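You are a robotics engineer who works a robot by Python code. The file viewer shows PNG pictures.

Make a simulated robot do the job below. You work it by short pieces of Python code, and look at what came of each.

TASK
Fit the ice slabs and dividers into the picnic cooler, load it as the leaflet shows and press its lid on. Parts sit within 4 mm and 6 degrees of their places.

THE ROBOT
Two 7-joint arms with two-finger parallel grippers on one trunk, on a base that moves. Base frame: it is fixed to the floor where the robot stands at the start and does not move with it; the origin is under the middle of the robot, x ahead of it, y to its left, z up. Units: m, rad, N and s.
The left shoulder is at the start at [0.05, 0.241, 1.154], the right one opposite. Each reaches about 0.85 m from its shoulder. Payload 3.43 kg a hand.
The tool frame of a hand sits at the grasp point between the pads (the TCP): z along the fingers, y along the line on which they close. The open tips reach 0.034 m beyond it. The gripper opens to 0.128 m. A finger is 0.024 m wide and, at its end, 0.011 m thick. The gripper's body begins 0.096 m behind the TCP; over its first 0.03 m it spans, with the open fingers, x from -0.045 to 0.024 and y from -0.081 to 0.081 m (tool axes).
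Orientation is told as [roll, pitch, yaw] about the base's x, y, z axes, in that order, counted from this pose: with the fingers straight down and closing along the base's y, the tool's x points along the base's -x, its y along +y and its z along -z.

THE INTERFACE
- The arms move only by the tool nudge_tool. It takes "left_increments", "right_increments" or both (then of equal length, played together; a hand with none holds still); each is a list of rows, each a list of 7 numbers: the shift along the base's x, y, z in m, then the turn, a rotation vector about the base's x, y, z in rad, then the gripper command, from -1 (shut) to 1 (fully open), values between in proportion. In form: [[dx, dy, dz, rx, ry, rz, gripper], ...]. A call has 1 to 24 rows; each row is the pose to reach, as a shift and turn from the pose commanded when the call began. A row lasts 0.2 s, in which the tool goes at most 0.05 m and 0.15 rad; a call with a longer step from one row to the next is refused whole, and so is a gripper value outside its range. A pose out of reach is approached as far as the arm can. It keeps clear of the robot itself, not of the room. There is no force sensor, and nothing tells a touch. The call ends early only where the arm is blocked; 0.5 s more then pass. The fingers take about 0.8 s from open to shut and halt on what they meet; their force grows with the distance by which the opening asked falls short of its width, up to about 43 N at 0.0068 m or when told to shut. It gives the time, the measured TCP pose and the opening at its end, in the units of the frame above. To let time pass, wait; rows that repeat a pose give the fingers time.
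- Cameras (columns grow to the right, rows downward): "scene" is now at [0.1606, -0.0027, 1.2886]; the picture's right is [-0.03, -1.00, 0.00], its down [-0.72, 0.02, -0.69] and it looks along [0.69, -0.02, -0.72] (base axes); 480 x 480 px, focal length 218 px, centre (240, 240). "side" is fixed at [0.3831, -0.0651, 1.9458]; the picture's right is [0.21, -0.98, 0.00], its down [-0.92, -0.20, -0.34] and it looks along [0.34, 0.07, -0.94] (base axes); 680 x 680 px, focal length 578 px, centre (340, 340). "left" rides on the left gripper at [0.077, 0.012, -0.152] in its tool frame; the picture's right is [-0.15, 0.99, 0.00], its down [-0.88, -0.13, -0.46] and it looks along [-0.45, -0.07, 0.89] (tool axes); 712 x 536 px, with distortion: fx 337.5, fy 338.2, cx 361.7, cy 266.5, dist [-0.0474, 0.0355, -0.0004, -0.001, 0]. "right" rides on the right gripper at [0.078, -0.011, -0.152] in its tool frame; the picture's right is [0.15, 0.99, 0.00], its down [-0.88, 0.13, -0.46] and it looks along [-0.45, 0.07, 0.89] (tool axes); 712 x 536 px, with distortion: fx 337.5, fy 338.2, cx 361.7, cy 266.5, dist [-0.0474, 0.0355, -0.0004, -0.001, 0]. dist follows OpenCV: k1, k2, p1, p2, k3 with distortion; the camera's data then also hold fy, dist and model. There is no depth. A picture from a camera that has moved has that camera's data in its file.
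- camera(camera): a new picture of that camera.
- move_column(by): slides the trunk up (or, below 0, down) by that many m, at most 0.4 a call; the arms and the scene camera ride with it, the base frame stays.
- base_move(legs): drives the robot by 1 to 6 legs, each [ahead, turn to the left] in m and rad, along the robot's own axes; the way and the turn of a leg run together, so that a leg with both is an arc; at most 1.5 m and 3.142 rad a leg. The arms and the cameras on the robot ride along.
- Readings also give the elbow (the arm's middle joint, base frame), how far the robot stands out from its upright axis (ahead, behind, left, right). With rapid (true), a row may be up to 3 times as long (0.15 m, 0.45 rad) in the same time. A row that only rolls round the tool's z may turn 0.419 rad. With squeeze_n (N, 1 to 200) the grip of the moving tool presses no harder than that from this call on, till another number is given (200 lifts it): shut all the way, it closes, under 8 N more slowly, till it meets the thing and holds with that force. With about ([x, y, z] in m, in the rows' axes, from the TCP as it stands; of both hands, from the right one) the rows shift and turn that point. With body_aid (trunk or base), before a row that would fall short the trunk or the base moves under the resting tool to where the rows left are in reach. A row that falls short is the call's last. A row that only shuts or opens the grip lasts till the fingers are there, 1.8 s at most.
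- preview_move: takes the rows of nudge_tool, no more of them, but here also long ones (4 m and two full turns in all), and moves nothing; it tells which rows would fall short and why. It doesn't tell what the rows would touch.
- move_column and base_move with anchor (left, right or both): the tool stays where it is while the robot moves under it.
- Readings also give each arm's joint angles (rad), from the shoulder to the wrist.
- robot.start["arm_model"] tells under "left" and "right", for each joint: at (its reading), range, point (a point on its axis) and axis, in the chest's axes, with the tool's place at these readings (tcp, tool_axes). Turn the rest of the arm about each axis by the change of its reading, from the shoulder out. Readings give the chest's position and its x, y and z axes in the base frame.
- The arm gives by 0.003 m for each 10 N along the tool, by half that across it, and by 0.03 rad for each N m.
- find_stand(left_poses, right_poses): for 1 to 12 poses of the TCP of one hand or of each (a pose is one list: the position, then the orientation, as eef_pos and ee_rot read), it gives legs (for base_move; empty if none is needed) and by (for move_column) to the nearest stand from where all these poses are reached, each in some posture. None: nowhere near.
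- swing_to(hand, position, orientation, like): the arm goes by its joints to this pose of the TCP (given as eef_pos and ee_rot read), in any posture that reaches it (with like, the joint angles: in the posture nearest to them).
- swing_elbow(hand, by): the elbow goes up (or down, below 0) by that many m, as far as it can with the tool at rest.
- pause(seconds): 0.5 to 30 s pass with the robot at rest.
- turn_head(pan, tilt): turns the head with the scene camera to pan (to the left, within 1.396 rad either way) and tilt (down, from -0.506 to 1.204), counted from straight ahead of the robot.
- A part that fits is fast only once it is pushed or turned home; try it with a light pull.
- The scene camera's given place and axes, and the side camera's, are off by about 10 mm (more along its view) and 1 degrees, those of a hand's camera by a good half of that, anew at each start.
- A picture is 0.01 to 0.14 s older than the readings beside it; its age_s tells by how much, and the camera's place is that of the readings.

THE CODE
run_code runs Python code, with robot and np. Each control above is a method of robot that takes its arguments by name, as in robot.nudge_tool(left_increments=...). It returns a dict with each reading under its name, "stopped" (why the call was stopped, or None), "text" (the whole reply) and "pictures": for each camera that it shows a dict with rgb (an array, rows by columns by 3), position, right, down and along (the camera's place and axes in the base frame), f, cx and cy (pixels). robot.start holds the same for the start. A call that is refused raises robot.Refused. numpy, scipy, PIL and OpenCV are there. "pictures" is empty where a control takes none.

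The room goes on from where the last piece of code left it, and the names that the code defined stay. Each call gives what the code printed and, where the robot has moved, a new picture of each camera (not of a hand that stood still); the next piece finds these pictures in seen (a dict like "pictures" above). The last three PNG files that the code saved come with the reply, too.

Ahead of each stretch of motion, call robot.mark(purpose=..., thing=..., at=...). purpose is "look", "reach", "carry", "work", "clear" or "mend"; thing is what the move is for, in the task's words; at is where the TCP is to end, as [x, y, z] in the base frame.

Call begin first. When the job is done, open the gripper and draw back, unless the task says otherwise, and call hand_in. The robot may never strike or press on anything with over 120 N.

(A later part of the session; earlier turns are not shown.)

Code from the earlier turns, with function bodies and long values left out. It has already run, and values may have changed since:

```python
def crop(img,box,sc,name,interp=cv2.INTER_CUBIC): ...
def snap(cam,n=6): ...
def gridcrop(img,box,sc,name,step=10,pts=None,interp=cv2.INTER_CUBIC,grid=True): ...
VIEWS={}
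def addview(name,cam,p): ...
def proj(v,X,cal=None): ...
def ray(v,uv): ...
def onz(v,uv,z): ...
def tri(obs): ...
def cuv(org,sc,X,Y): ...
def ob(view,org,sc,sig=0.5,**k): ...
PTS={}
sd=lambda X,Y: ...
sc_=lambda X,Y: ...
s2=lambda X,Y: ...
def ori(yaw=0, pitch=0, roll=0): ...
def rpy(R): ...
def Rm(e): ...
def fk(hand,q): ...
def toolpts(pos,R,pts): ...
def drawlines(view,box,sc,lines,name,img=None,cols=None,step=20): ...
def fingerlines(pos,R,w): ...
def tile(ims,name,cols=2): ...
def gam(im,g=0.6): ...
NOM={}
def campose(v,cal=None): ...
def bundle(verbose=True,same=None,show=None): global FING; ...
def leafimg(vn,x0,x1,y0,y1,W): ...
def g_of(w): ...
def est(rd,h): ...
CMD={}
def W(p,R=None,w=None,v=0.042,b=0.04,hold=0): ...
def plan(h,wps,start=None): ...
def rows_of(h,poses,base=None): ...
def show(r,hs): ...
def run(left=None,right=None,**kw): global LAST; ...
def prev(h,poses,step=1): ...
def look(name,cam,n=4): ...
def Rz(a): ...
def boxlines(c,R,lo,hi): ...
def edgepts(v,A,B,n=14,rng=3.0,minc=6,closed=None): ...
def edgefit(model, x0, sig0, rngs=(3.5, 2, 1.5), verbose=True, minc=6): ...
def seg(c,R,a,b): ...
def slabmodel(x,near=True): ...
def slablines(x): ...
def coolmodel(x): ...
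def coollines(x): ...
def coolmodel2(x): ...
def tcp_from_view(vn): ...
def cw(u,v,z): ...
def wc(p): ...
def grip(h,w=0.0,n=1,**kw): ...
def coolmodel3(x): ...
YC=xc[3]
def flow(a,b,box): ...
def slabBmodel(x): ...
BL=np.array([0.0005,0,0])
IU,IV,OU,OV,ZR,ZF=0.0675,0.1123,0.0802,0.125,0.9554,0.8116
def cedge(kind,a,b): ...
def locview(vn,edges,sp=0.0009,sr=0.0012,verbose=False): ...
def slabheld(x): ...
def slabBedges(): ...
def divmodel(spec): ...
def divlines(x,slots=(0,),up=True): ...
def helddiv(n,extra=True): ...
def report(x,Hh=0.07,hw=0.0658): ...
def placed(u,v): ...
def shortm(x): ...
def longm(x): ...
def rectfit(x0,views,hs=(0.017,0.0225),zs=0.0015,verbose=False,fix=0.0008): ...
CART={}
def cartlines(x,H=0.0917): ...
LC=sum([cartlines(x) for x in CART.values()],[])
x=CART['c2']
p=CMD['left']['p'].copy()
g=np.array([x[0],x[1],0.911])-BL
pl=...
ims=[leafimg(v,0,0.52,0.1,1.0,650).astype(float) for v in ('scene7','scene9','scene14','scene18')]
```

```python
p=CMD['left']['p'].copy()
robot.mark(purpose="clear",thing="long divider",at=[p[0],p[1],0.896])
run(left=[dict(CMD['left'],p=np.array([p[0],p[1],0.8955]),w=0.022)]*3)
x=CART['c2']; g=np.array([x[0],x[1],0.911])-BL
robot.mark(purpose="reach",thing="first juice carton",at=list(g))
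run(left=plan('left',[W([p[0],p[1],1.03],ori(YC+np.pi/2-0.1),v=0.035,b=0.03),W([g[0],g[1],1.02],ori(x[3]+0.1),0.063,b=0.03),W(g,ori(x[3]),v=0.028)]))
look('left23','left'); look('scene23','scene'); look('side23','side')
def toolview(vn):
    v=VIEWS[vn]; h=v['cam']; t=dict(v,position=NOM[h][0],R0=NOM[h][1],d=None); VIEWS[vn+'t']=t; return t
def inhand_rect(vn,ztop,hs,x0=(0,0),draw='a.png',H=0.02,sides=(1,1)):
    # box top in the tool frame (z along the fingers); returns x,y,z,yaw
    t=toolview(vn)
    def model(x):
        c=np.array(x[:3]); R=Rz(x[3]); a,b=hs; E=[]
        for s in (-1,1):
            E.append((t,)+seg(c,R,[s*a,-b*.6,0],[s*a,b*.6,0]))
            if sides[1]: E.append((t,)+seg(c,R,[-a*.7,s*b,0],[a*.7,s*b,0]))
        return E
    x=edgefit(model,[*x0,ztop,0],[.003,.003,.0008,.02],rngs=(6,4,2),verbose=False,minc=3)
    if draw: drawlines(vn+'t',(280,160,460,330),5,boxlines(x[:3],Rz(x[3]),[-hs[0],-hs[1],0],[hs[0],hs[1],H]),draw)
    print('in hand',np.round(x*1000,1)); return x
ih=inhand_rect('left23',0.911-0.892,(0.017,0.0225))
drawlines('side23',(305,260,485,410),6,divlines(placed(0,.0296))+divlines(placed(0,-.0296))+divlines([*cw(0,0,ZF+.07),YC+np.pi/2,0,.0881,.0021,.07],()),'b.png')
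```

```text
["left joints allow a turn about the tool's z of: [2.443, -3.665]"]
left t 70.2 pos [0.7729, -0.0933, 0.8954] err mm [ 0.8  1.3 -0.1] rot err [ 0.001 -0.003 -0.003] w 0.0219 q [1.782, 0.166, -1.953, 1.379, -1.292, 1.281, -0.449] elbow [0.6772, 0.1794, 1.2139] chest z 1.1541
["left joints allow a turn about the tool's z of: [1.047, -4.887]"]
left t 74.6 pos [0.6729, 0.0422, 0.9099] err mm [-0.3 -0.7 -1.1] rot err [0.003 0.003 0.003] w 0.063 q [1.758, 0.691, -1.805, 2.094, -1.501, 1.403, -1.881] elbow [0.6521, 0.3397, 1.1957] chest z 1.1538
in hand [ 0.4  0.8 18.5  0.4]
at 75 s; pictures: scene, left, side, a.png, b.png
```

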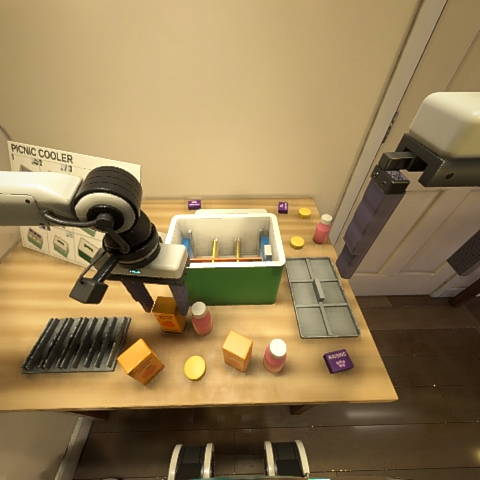

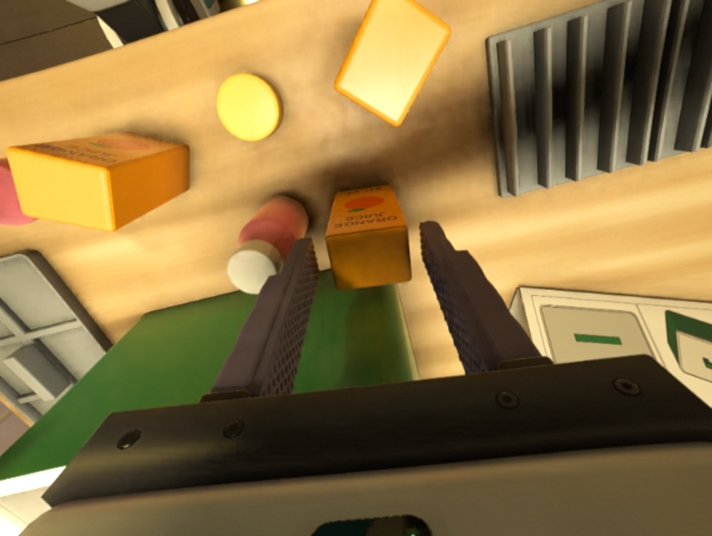

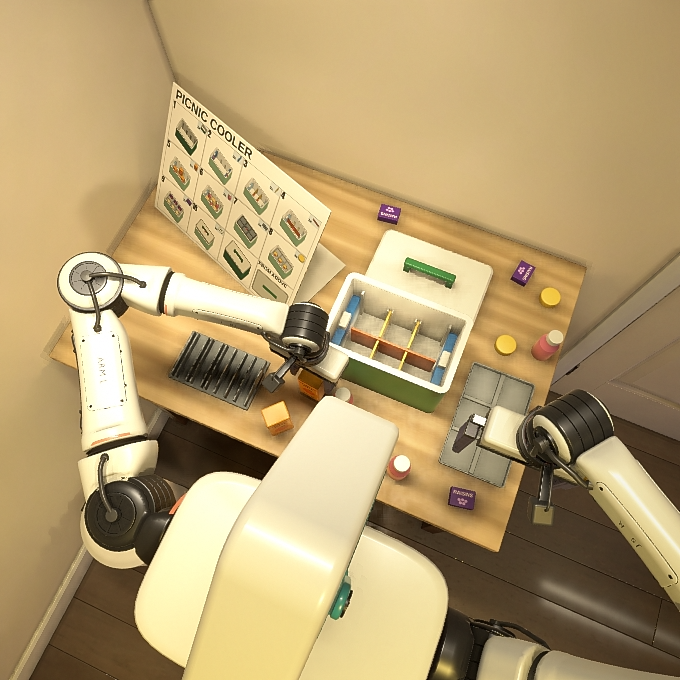

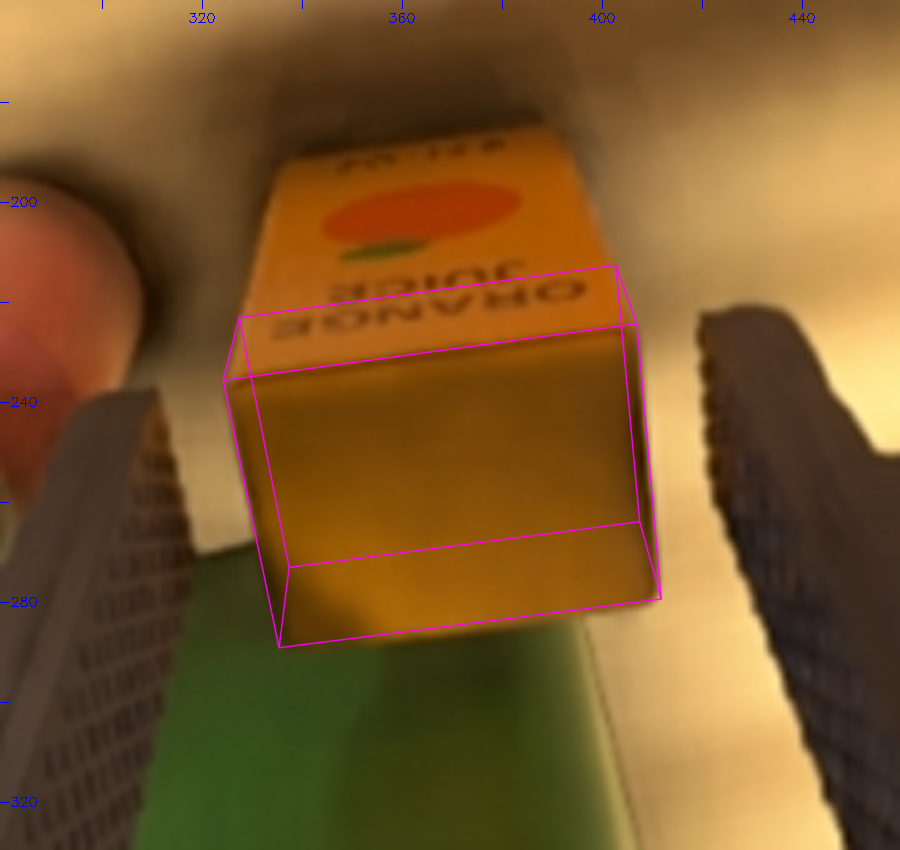

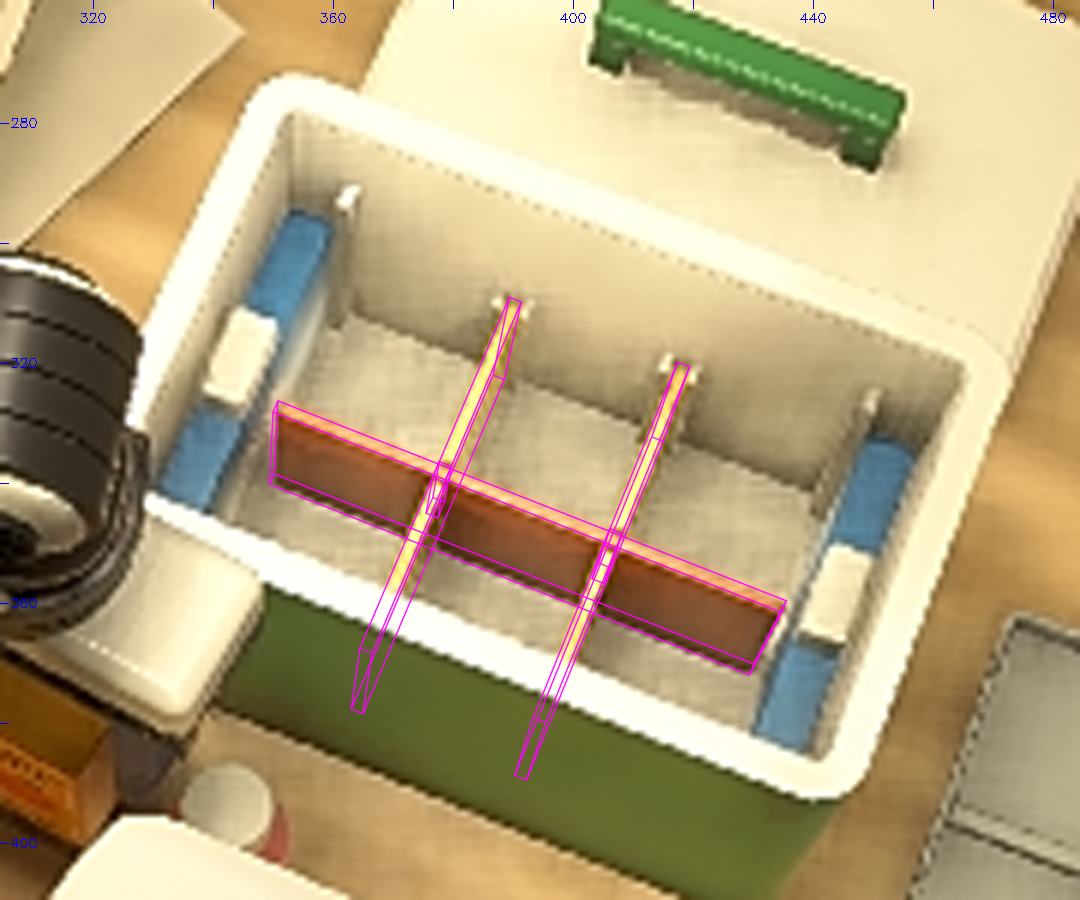

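```python
def carry(h,tgt,R,zc=1.10,lift=0.05,slow=0.012,vdown=0.028,other=None,go=True):
    p0=CMD[h]['p']; tgt=np.array(tgt)
    pl=plan(h,[W(p0+[0,0,lift],v=0.03,b=0.0),W([p0[0],p0[1],zc],b=0.035),W([tgt[0],tgt[1],zc],R,b=0.03),W(tgt+[0,0,slow],v=vdown),W(tgt,v=0.008)])
    if not go: return pl
    return run(**{h:pl},**(other or {}))
r=grip('left',0.0,squeeze_n=15)
assert 0.040<r['left_width']<0.047
tgt=cw(0.034+0.0004,0,0.9216)-np.array([0,0.0003,0])
robot.mark(purpose="carry",thing="first juice carton",at=list(tgt))
carry('left',tgt,ori(YC-0.002),zc=1.11)
look('left24','left'); look('scene24','scene')
locview('left24',[('oF',-.1,.1),('iF',-.08,.08),('oL',-.06,.02),('iL',-.05,.03),('oR',-.06,.02),('iR',-.05,.03)],sp=0.0012)
ih=inhand_rect('left24',0.0185,(0.017,0.0225),draw=None,sides=(1,0)); print(wc(tcp_from_view('left24')[2]))
drawlines('left24',(200,100,560,380),3,cartlines([*cw(0.034,0,ZF+0.092),YC,.017,.0225]),'a.png')
```

```text
["left joints allow a turn about the tool's z of: [1.047, -4.887]"]
left t 76.3 pos [0.6728, 0.0423, 0.9104] err mm [-0.4 -0.6 -0.6] rot err [0.003 0.001 0.003] w 0.0458 q [1.758, 0.691, -1.803, 2.096, -1.499, 1.405, -1.881] elbow [0.6521, 0.3397, 1.1957] chest z 1.1538
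["left joints allow a turn about the tool's z of: [0.873, -5.411]"]
left t 80.5 pos [0.8076, -0.0999, 0.9246] err mm [0.7 0.5 3. ] rot err [ 0.    -0.003  0.   ] w 0.0458 q [1.707, 0.143, -1.775, 1.192, -1.379, 1.45, -2.126] elbow [0.682, 0.1714, 1.1928] chest z 1.1539
left24 d [ 0.1  0.3  0.9  0.1 -0.1  0.1]
in hand [-0.8 -0.  18.7  2.5]
[0.0348 0.0006 0.9246]
at 81 s; pictures: scene, left, side, a.png
```

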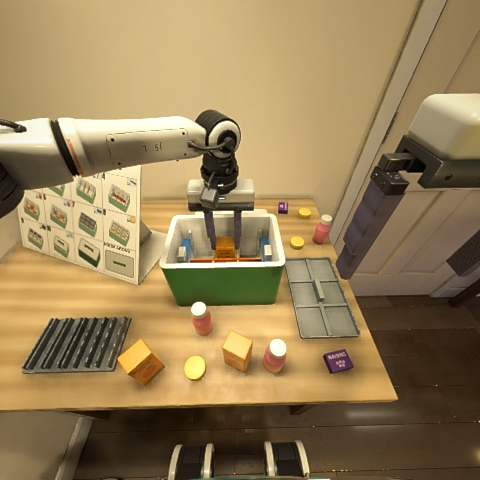

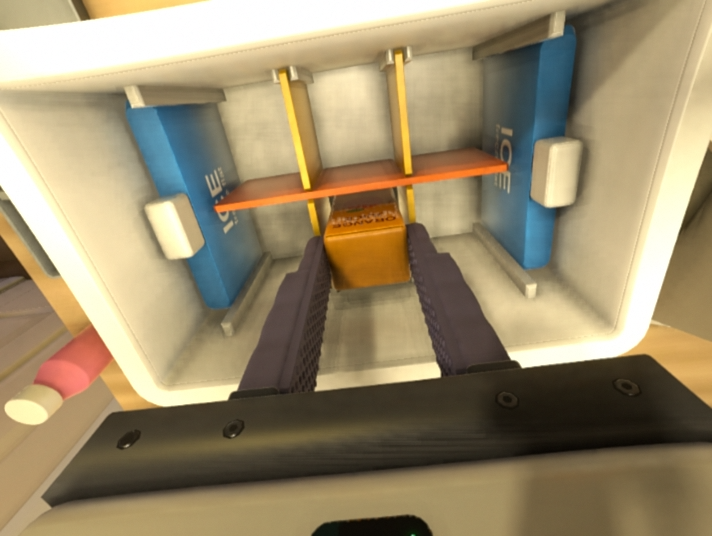

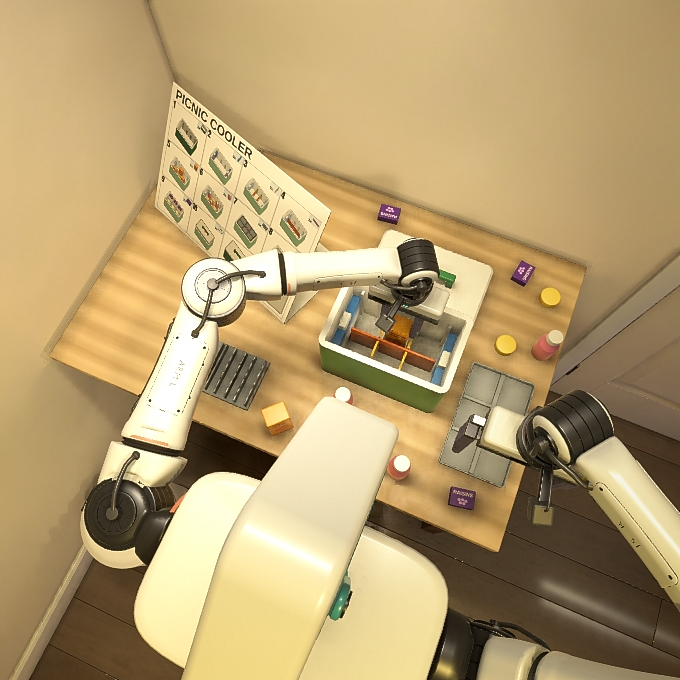

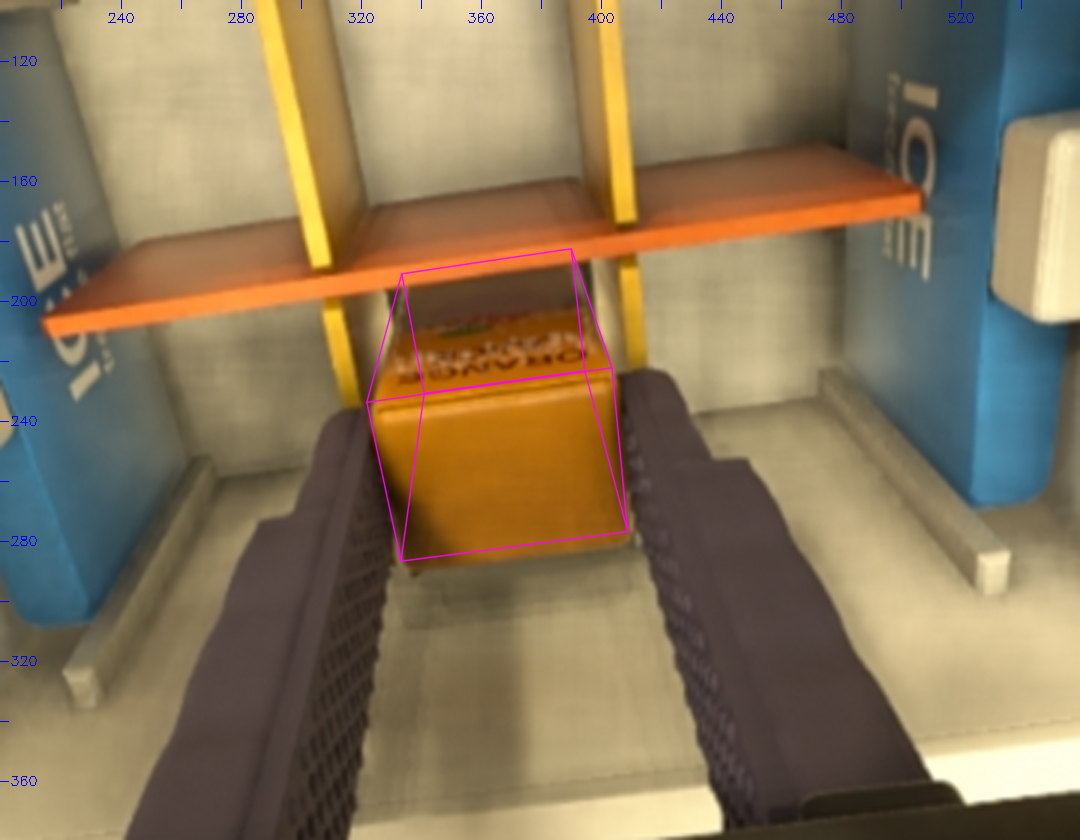

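```python
def release(h,w,dz=0.0015,n=3): 
    return run(**{h:[dict(CMD[h],p=CMD[h]['p']+[0,0,dz],w=w)]*n})
def reach(h,g,R,w,zc=1.03,zc2=None,R1=None,go=True,wl=None):
    p=CMD[h]['p']; g=np.array(g)
    pl=plan(h,[W([p[0],p[1],zc],R1,wl,v=0.035,b=0.03),W([g[0],g[1],zc2 or zc-0.01],R,w,b=0.04),W(g,v=0.028)])
    return run(**{h:pl}) if go else pl
robot.mark(purpose="clear",thing="first juice carton",at=list(CMD['left']['p']))
release('left',0.056,0.002)
x=CART['c1']; g=np.array([x[0],x[1],0.9178])
pl=reach('left',g,ori(x[3]-0.002),0.064,go=False); prev('left',pl)
robot.mark(purpose="reach",thing="second juice carton",at=list(g))
run(left=pl)
look('left25','left'); look('scene25','scene'); look('side25','side')
ih=inhand_rect('left25',0.9178-0.892,(0.017,0.0228))
drawlines('side25',(305,260,485,410),6,cartlines([*cw(0.034,0,ZF+0.092),YC,.017,.0225]),'b.png')
```

```text
["left joints allow a turn about the tool's z of: [0.873, -5.411]"]
left t 81.3 pos [0.8072, -0.1009, 0.9234] err mm [ 0.3 -0.5 -0.2] rot err [ 0.    -0.003  0.   ] w 0.0555 q [1.705, 0.141, -1.775, 1.192, -1.381, 1.449, -2.124] elbow [0.6831, 0.1721, 1.1918] chest z 1.1537
14 rows: every row is in reach
["left joints allow a turn about the tool's z of: [2.094, -3.84]"]
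left t 84.5 pos [0.5909, 0.0918, 0.9182] err mm [ 2.2 -0.1  0.4] rot err [-0.001  0.002 -0.003] w 0.0637 q [1.936, 0.848, -1.948, 2.456, -1.491, 1.325, -0.796] elbow [0.6221, 0.3833, 1.2253] chest z 1.1544
in hand [-0.8  1.9 26.2 -2.6]
at 85 s; pictures: scene, left, side, a.png, b.png
```

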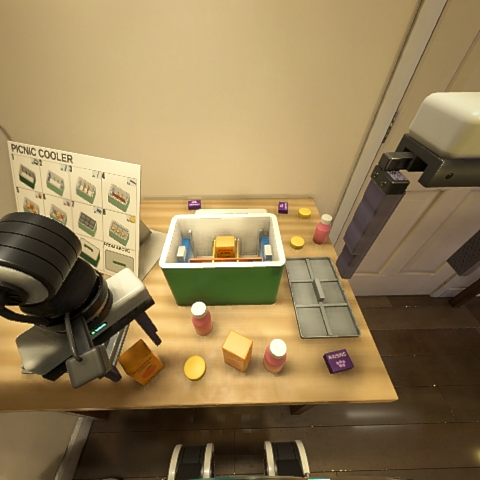

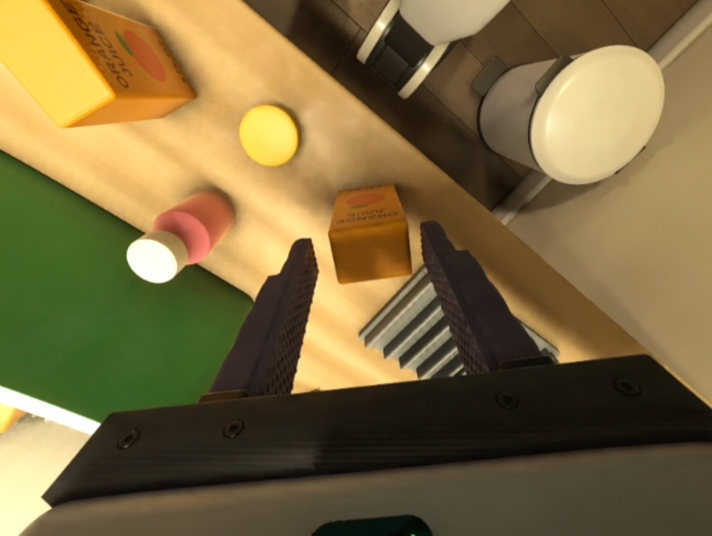

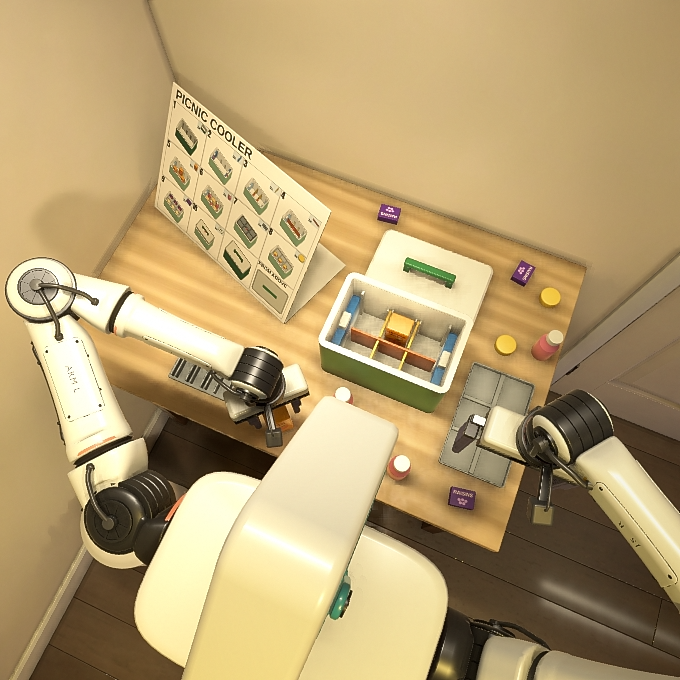

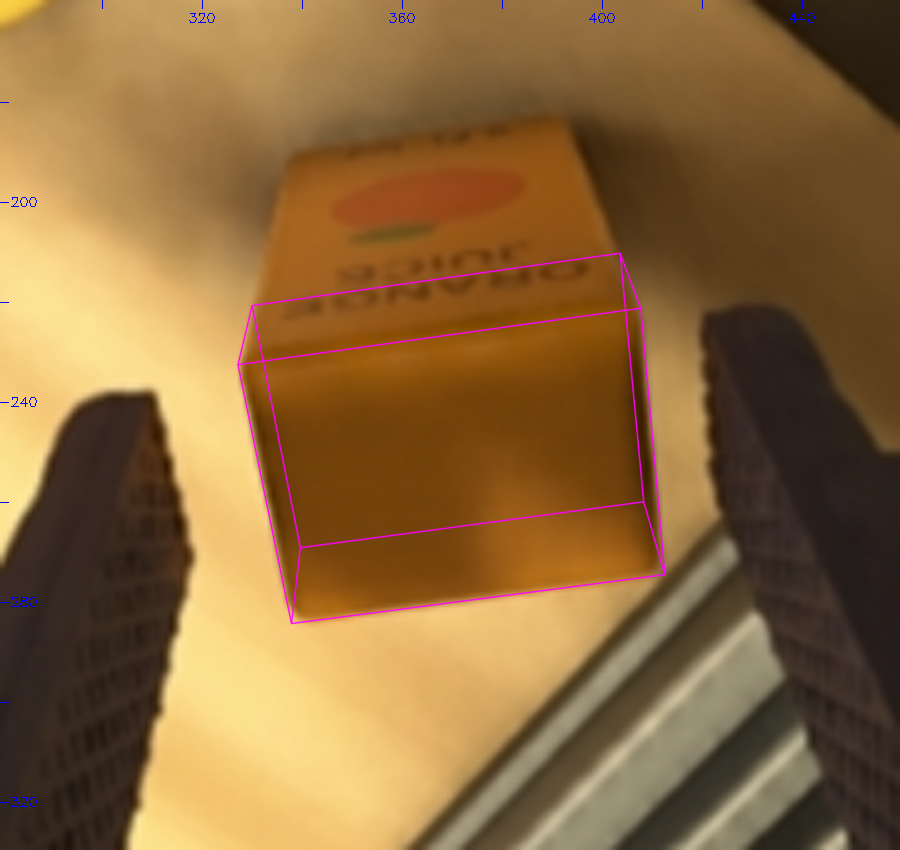

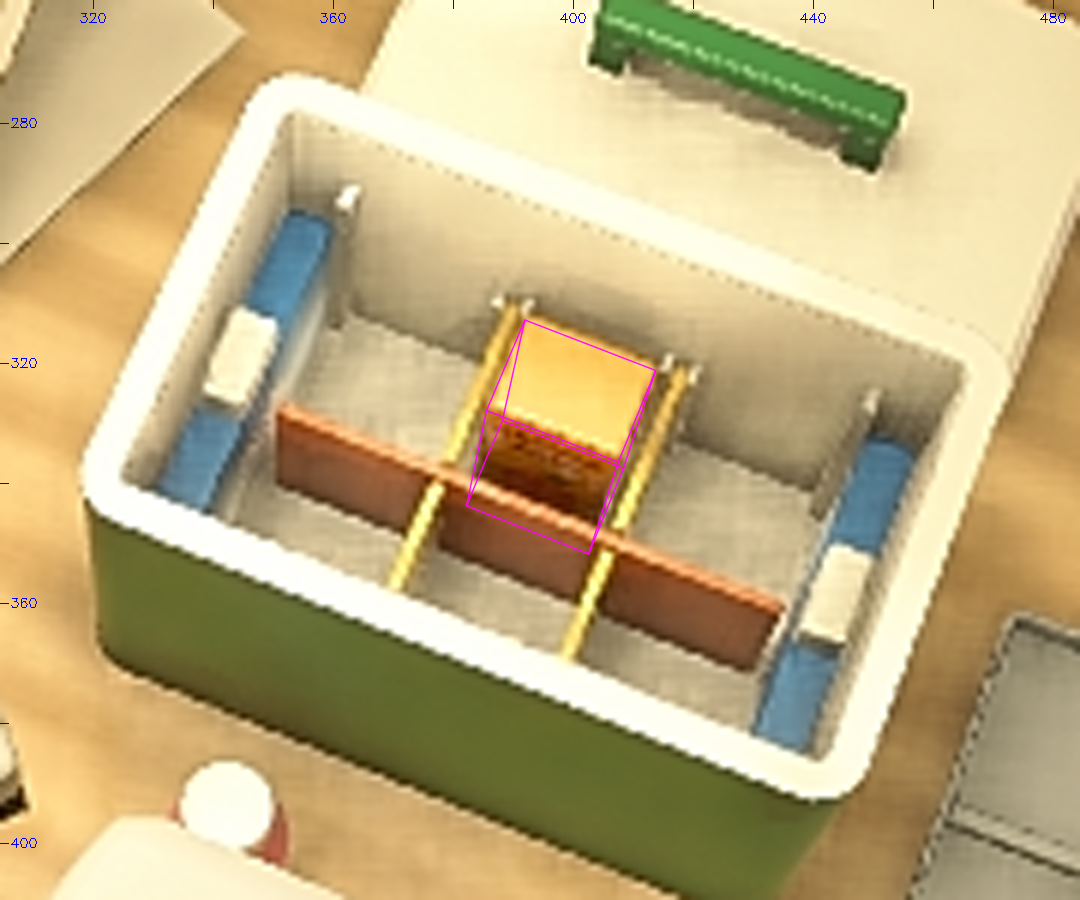

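```python
def centre_close(h,ih,sq,usex=False):
    R=CMD[h]['R']; d=R@np.array([ih[0] if usex else 0,ih[1],0])
    q=dict(CMD[h],p=CMD[h]['p']+d,w=0.0)
    r=run(**{h:[q,q]},squeeze_n=sq); return r
r=centre_close('left',ih,15)
look('left26','left'); ih=inhand_rect('left26',0.026,(0.017,0.0228),draw=None,sides=(1,0))
assert 0.040<r['left_width']<0.048
tgt=cw(-0.034+ih[0],0.0595-0.0006,0.9178+0.012)
robot.mark(purpose="carry",thing="second juice carton",at=list(tgt))
carry('left',tgt,ori(YC-0.002),zc=1.115)
look('left27','left'); look('scene27','scene')
locview('left27',[('oF',-.06,.1),('iF',-.06,.1),('oL',-.06,.03),('iL',-.05,.03),('iR',-.02,.03)],sp=0.0012)
ih=inhand_rect('left27',0.026,(0.017,0.0228),draw=None,sides=(1,0)); print(wc(tcp_from_view('left27')[2]))
drawlines('left27',(200,100,560,380),3,cartlines([*cw(-0.034,0.0595,ZF+0.093),YC,.017,.0228]),'a.png')
```

```text
["left joints allow a turn about the tool's z of: [2.094, -3.84]"]
left t 85.6 pos [0.5893, 0.0937, 0.9173] err mm [ 1.7  0.3 -0.5] rot err [ 0.     0.    -0.003] w 0.0546 q [1.936, 0.857, -1.951, 2.466, -1.497, 1.325, -0.794] elbow [0.6199, 0.3845, 1.2244] chest z 1.1544
in hand [-1.   0.  25.8 -3. ]
Traceback (most recent call last):
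  File "code56", line 8, in <module>
    assert 0.040<r['left_width']<0.048
           ^^^^^^^^^^^^^^^^^^^^^^^^^^^
AssertionError
at 86 s; pictures: scene, left, side
```

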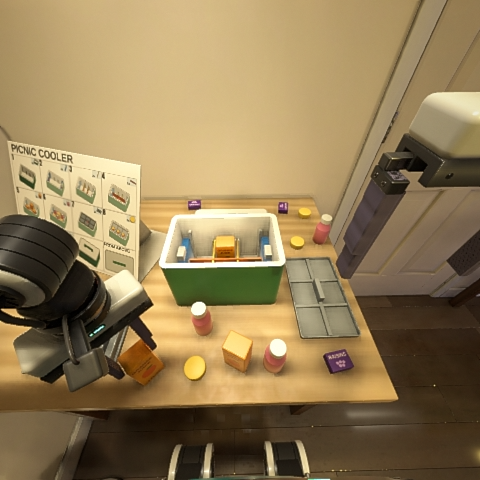

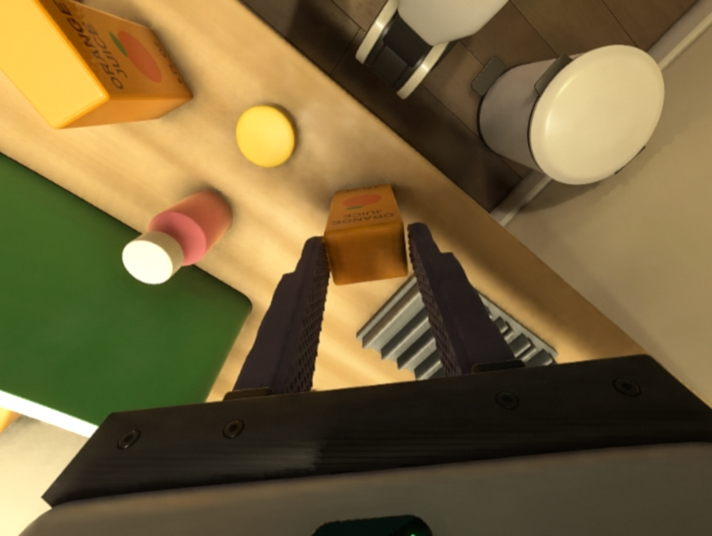

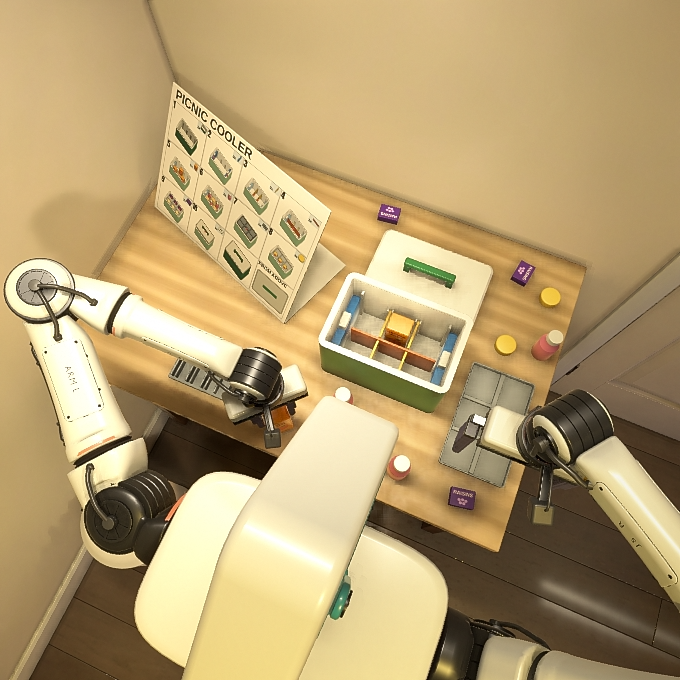

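```python
def centre_close(h,ih,sq,usex=False):
    R=CMD[h]['R']; d=R@np.array([ih[0] if usex else 0,ih[1],0])
    if np.linalg.norm(d)<0.0012: return grip(h,0.0,squeeze_n=sq)
    q=dict(CMD[h],p=CMD[h]['p']+d)
    return run(**{h:[q,dict(q,w=0.0)]},squeeze_n=sq)
r=grip('left',0.0)
assert 0.040<r['left_width']<0.048
tgt=cw(-0.034-0.001,0.0595-0.0006,0.9178+0.012)
robot.mark(purpose="carry",thing="second juice carton",at=list(tgt))
carry('left',tgt,ori(YC-0.002),zc=1.115)
look('left27','left'); look('scene27','scene')
locview('left27',[('oF',-.06,.1),('iF',-.06,.1),('oL',-.06,.03),('iL',-.05,.03),('iR',-.02,.03)],sp=0.0012)
ih=inhand_rect('left27',0.026,(0.017,0.0228),draw=None,sides=(1,0)); print(wc(tcp_from_view('left27')[2]))
drawlines('left27',(200,100,560,380),3,cartlines([*cw(-0.034,0.0595,ZF+0.093),YC,.017,.0228]),'a.png')
```

```text
["left joints allow a turn about the tool's z of: [2.094, -3.84]"]
left t 86.4 pos [0.5894, 0.0935, 0.9174] err mm [ 1.8  0.1 -0.4] rot err [-0.001 -0.001 -0.003] w 0.0458 q [1.936, 0.857, -1.951, 2.464, -1.497, 1.325, -0.794] elbow [0.6185, 0.3829, 1.2218] chest z 1.1544
["left joints allow a turn about the tool's z of: [1.047, -5.236]"]
left t 90.7 pos [0.7507, -0.0293, 0.9309] err mm [1.1 0.  1.1] rot err [0.002 0.001 0.001] w 0.0457 q [1.754, 0.424, -1.772, 1.653, -1.412, 1.436, -1.946] elbow [0.6803, 0.2597, 1.2037] chest z 1.155
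left27 d [-1.2 -1.1  0.2 -0.2 -0.1  0.1]
in hand [-2.9  0.  25.9 -0.2]
[-0.0351  0.0594  0.9318]
at 91 s; pictures: scene, left, side, a.png
```

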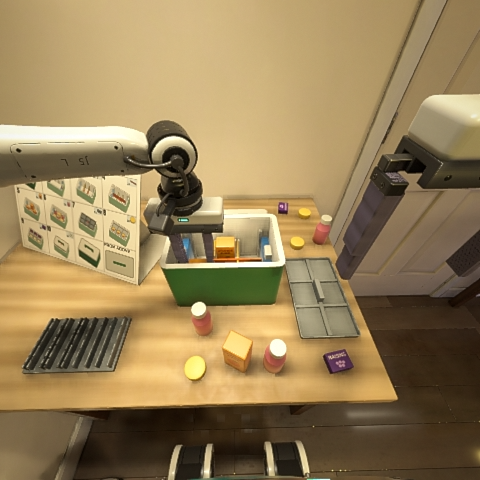

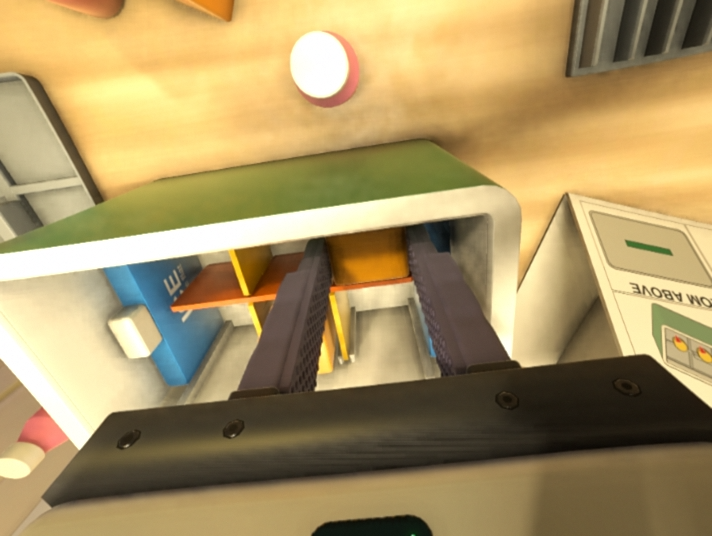

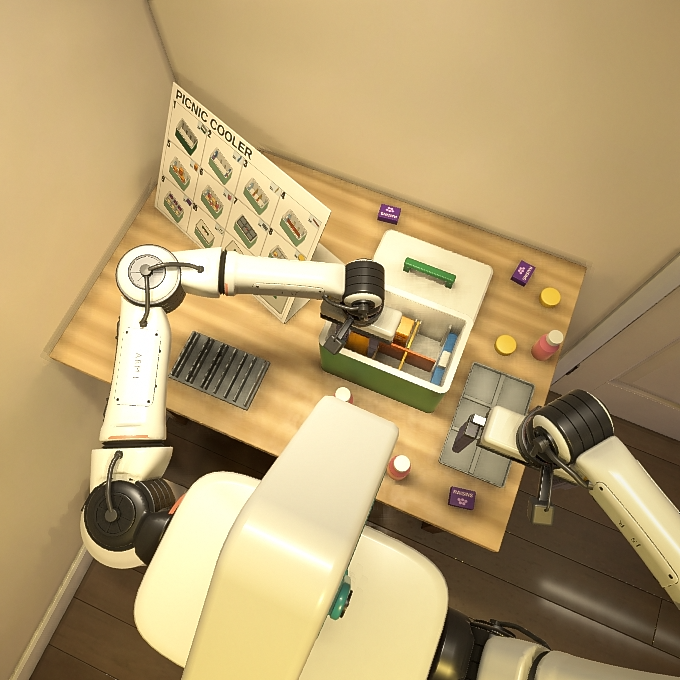

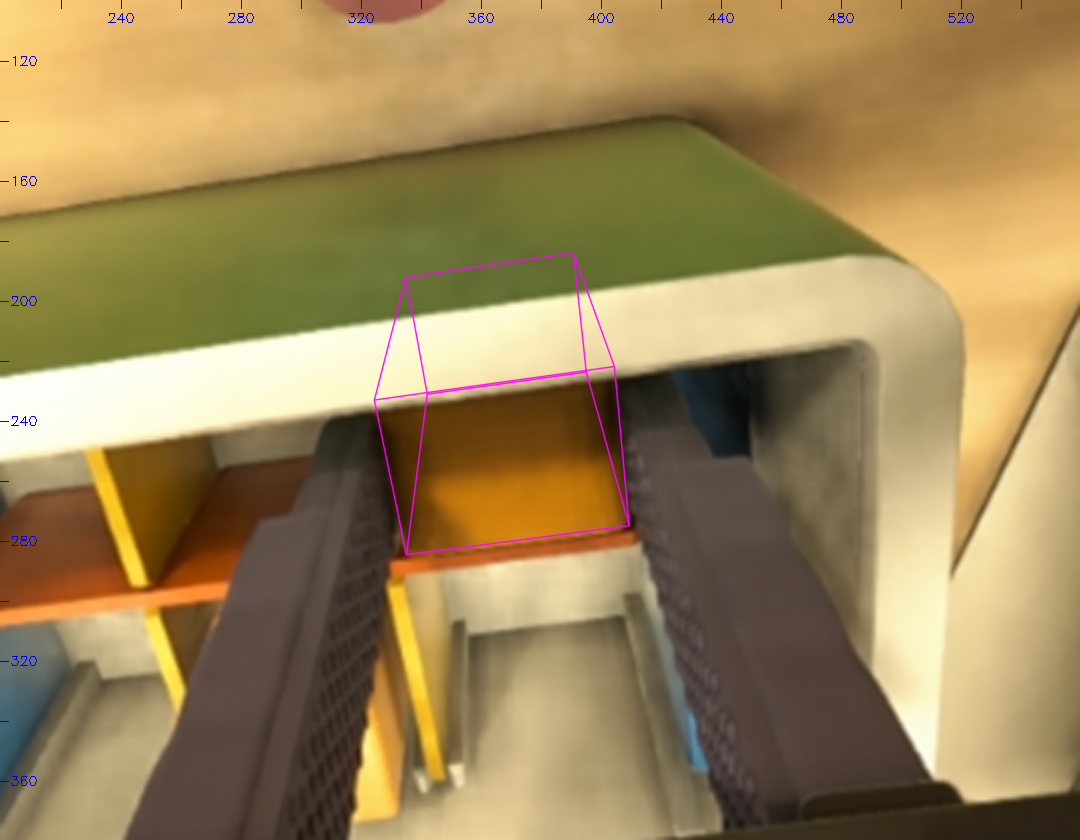

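```python
robot.mark(purpose="clear",thing="second juice carton",at=list(CMD['left']['p']))
release('left',0.053,0.002)
x=CART['c3']; g=np.array([x[0],x[1],0.9178])-BL
pl=reach('left',g,ori(x[3]-0.002),0.063,go=False); prev('left',pl)
tgt=cw(-0.034,-0.0595-0.0006,0.9298)
pl2=plan('left',[W(g+[0,0,0.04],v=0.03,b=0.0),W(g+[0.045,-0.015,0.197],b=0.035),W([tgt[0],tgt[1],1.115],ori(YC-0.002),b=0.03),W(tgt,v=0.028)],start=pl[-1]); prev('left',pl+pl2)
robot.mark(purpose="reach",thing="third juice carton",at=list(g))
run(left=pl)
look('left28','left'); look('scene28','scene'); look('side28','side')
ih=inhand_rect('left28',0.9178-0.892,(0.017,0.0228))
drawlines('side28',(305,260,485,410),6,cartlines([*cw(-0.034,0.0595,ZF+0.093),YC,.017,.0228]),'b.png')
```

```text
["left joints allow a turn about the tool's z of: [1.047, -5.236]"]
left t 91.4 pos [0.7507, -0.0295, 0.9308] err mm [ 1.1 -0.2 -1. ] rot err [0.003 0.    0.001] w 0.0526 q [1.756, 0.422, -1.772, 1.655, -1.412, 1.438, -1.946] elbow [0.6803, 0.2597, 1.2037] chest z 1.1548
12 rows: every row is in reach
28 rows: every row is in reach
["left joints allow a turn about the tool's z of: [1.222, -5.585]"]
left t 94.3 pos [0.5718, -0.0825, 0.917] err mm [ 1.5  0.  -0.8] rot err [-0.001  0.005  0.004] w 0.0629 q [1.792, 0.204, -1.756, 2.072, -1.442, 1.344, -1.791] elbow [0.6798, 0.1908, 1.2193] chest z 1.1541
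in hand [-1.9  0.6 26.2  4.4]
at 94 s; pictures: scene, left, side, a.png, b.png
```

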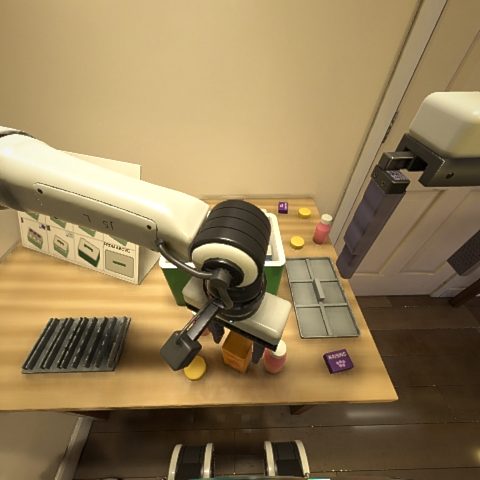

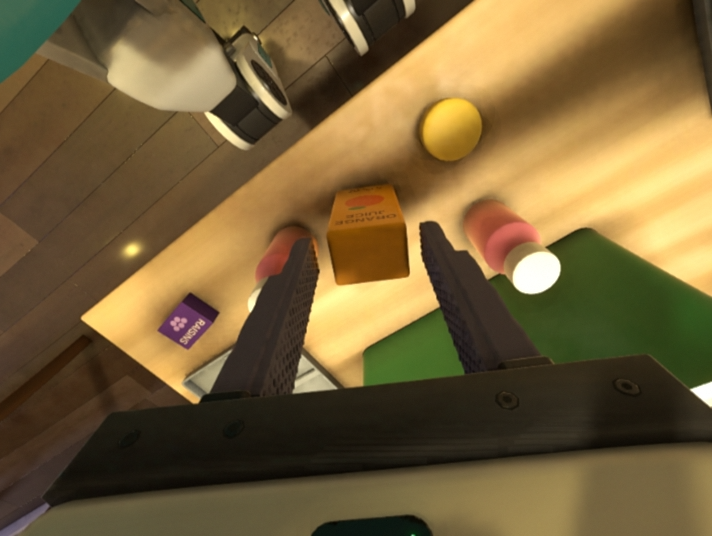

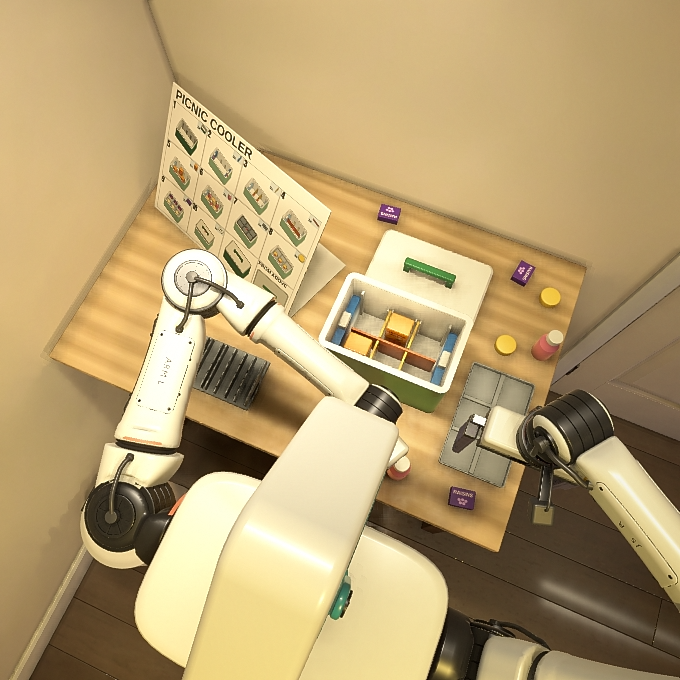

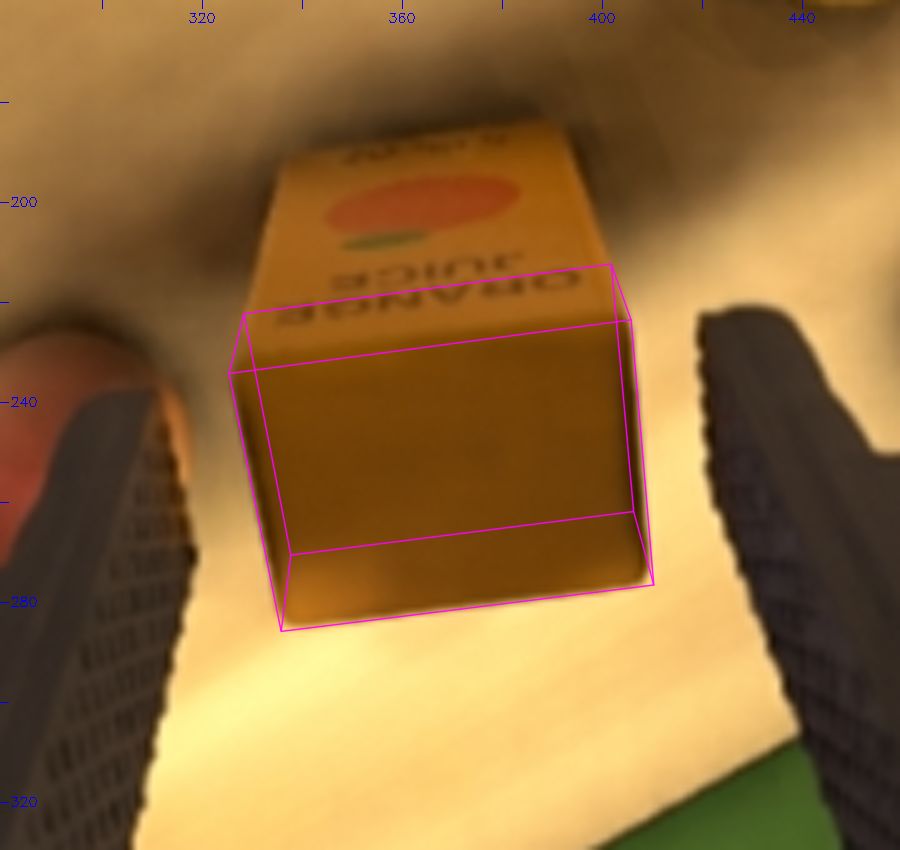

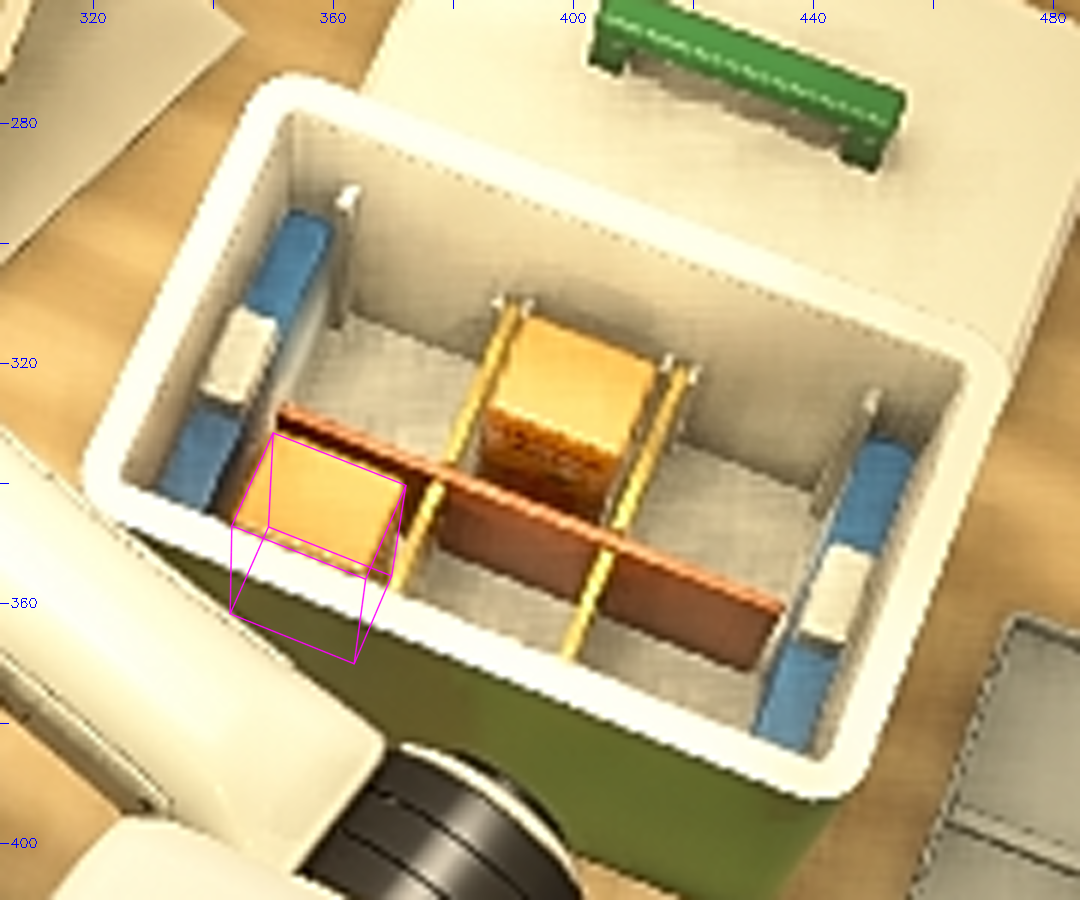

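```python
r=centre_close('left',ih,15)
assert 0.040<r['left_width']<0.048
g=CMD['left']['p'].copy(); tgt=cw(-0.034-0.0015,-0.0595-0.0002,0.9298)
robot.mark(purpose="carry",thing="third juice carton",at=list(tgt))
run(left=plan('left',[W(g+[0,0,0.04],v=0.03,b=0.02),W(g+[0.045,-0.015,0.197],b=0.035),W([tgt[0],tgt[1],1.115],ori(YC-0.002),b=0.03),W(tgt+[0,0,0.012],v=0.028),W(tgt,v=0.008)]))
look('left29','left'); look('scene29','scene'); look('right29','right')
locview('left29',[('oF',-.1,.06),('iF',-.1,.06),('oR',-.06,.03),('iR',-.05,.03),('iL',-.02,.03),('bF',-.1,.1)],sp=0.0012)
print(wc(tcp_from_view('left29')[2]))
drawlines('left29',(200,100,560,380),3,cartlines([*cw(-0.034,-0.0595,ZF+0.093),YC,.017,.0228]),'a.png')
# bottles: cap circles
def circ(c,r,n=24,a0=0,a1=2*np.pi): a=np.linspace(a0,a1,n+1); return np.array(c)+np.stack([r*np.cos(a),r*np.sin(a),0*a],1)
def circfit(x0,views,r0,zs=0.0015,rs=0.001,verbose=False,rngs=(3,2,1.5)):
    def model(x):
        P=circ(x[:3],x[3],16); return [(v,P[i],P[i+1],0.3 if v[0]=='s' else 0.5) for v in views for i in range(16)]
    return edgefit(model,[*x0,r0],[.002,.002,zs,rs],rngs=rngs,verbose=verbose)
BOT={}
BOT['b1']=circfit(PTS['b1'],['left1','left4','left7','left27','right1','scene2'],0.015)
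print(BOT,PTS['b1'],PTS['b2'],PTS['b3'])
```

```text
["left joints allow a turn about the tool's z of: [1.222, -5.585]"]
left t 96.0 pos [0.5718, -0.0823, 0.9169] err mm [ 1.5  0.2 -0.9] rot err [-0.003  0.003  0.004] w 0.0461 q [1.792, 0.204, -1.756, 2.073, -1.443, 1.342, -1.791] elbow [0.6808, 0.1908, 1.2172] chest z 1.1541
["left joints allow a turn about the tool's z of: [1.047, -5.236]"]
left t 99.9 pos [0.7288, -0.146, 0.9341] err mm [ 1.7 -0.2  4.3] rot err [ 0.    -0.003 -0.002] w 0.046 q [1.759, 0.063, -1.77, 1.377, -1.351, 1.426, -1.871] elbow [0.6765, 0.1494, 1.2081] chest z 1.1539
left29 d [-0.6 -0.4 -0.2 -0.2 -0.5  0.2]
[-0.0359 -0.0596  0.9345]
{'b1': array([ 0.6513, -0.0209,  0.8928,  0.0145])} [ 0.6513 -0.021   0.8928] [ 0.5501 -0.1508  0.8928] [ 0.8501 -0.3975  0.8929]
at 100 s; pictures: scene, left, side, a.png
```

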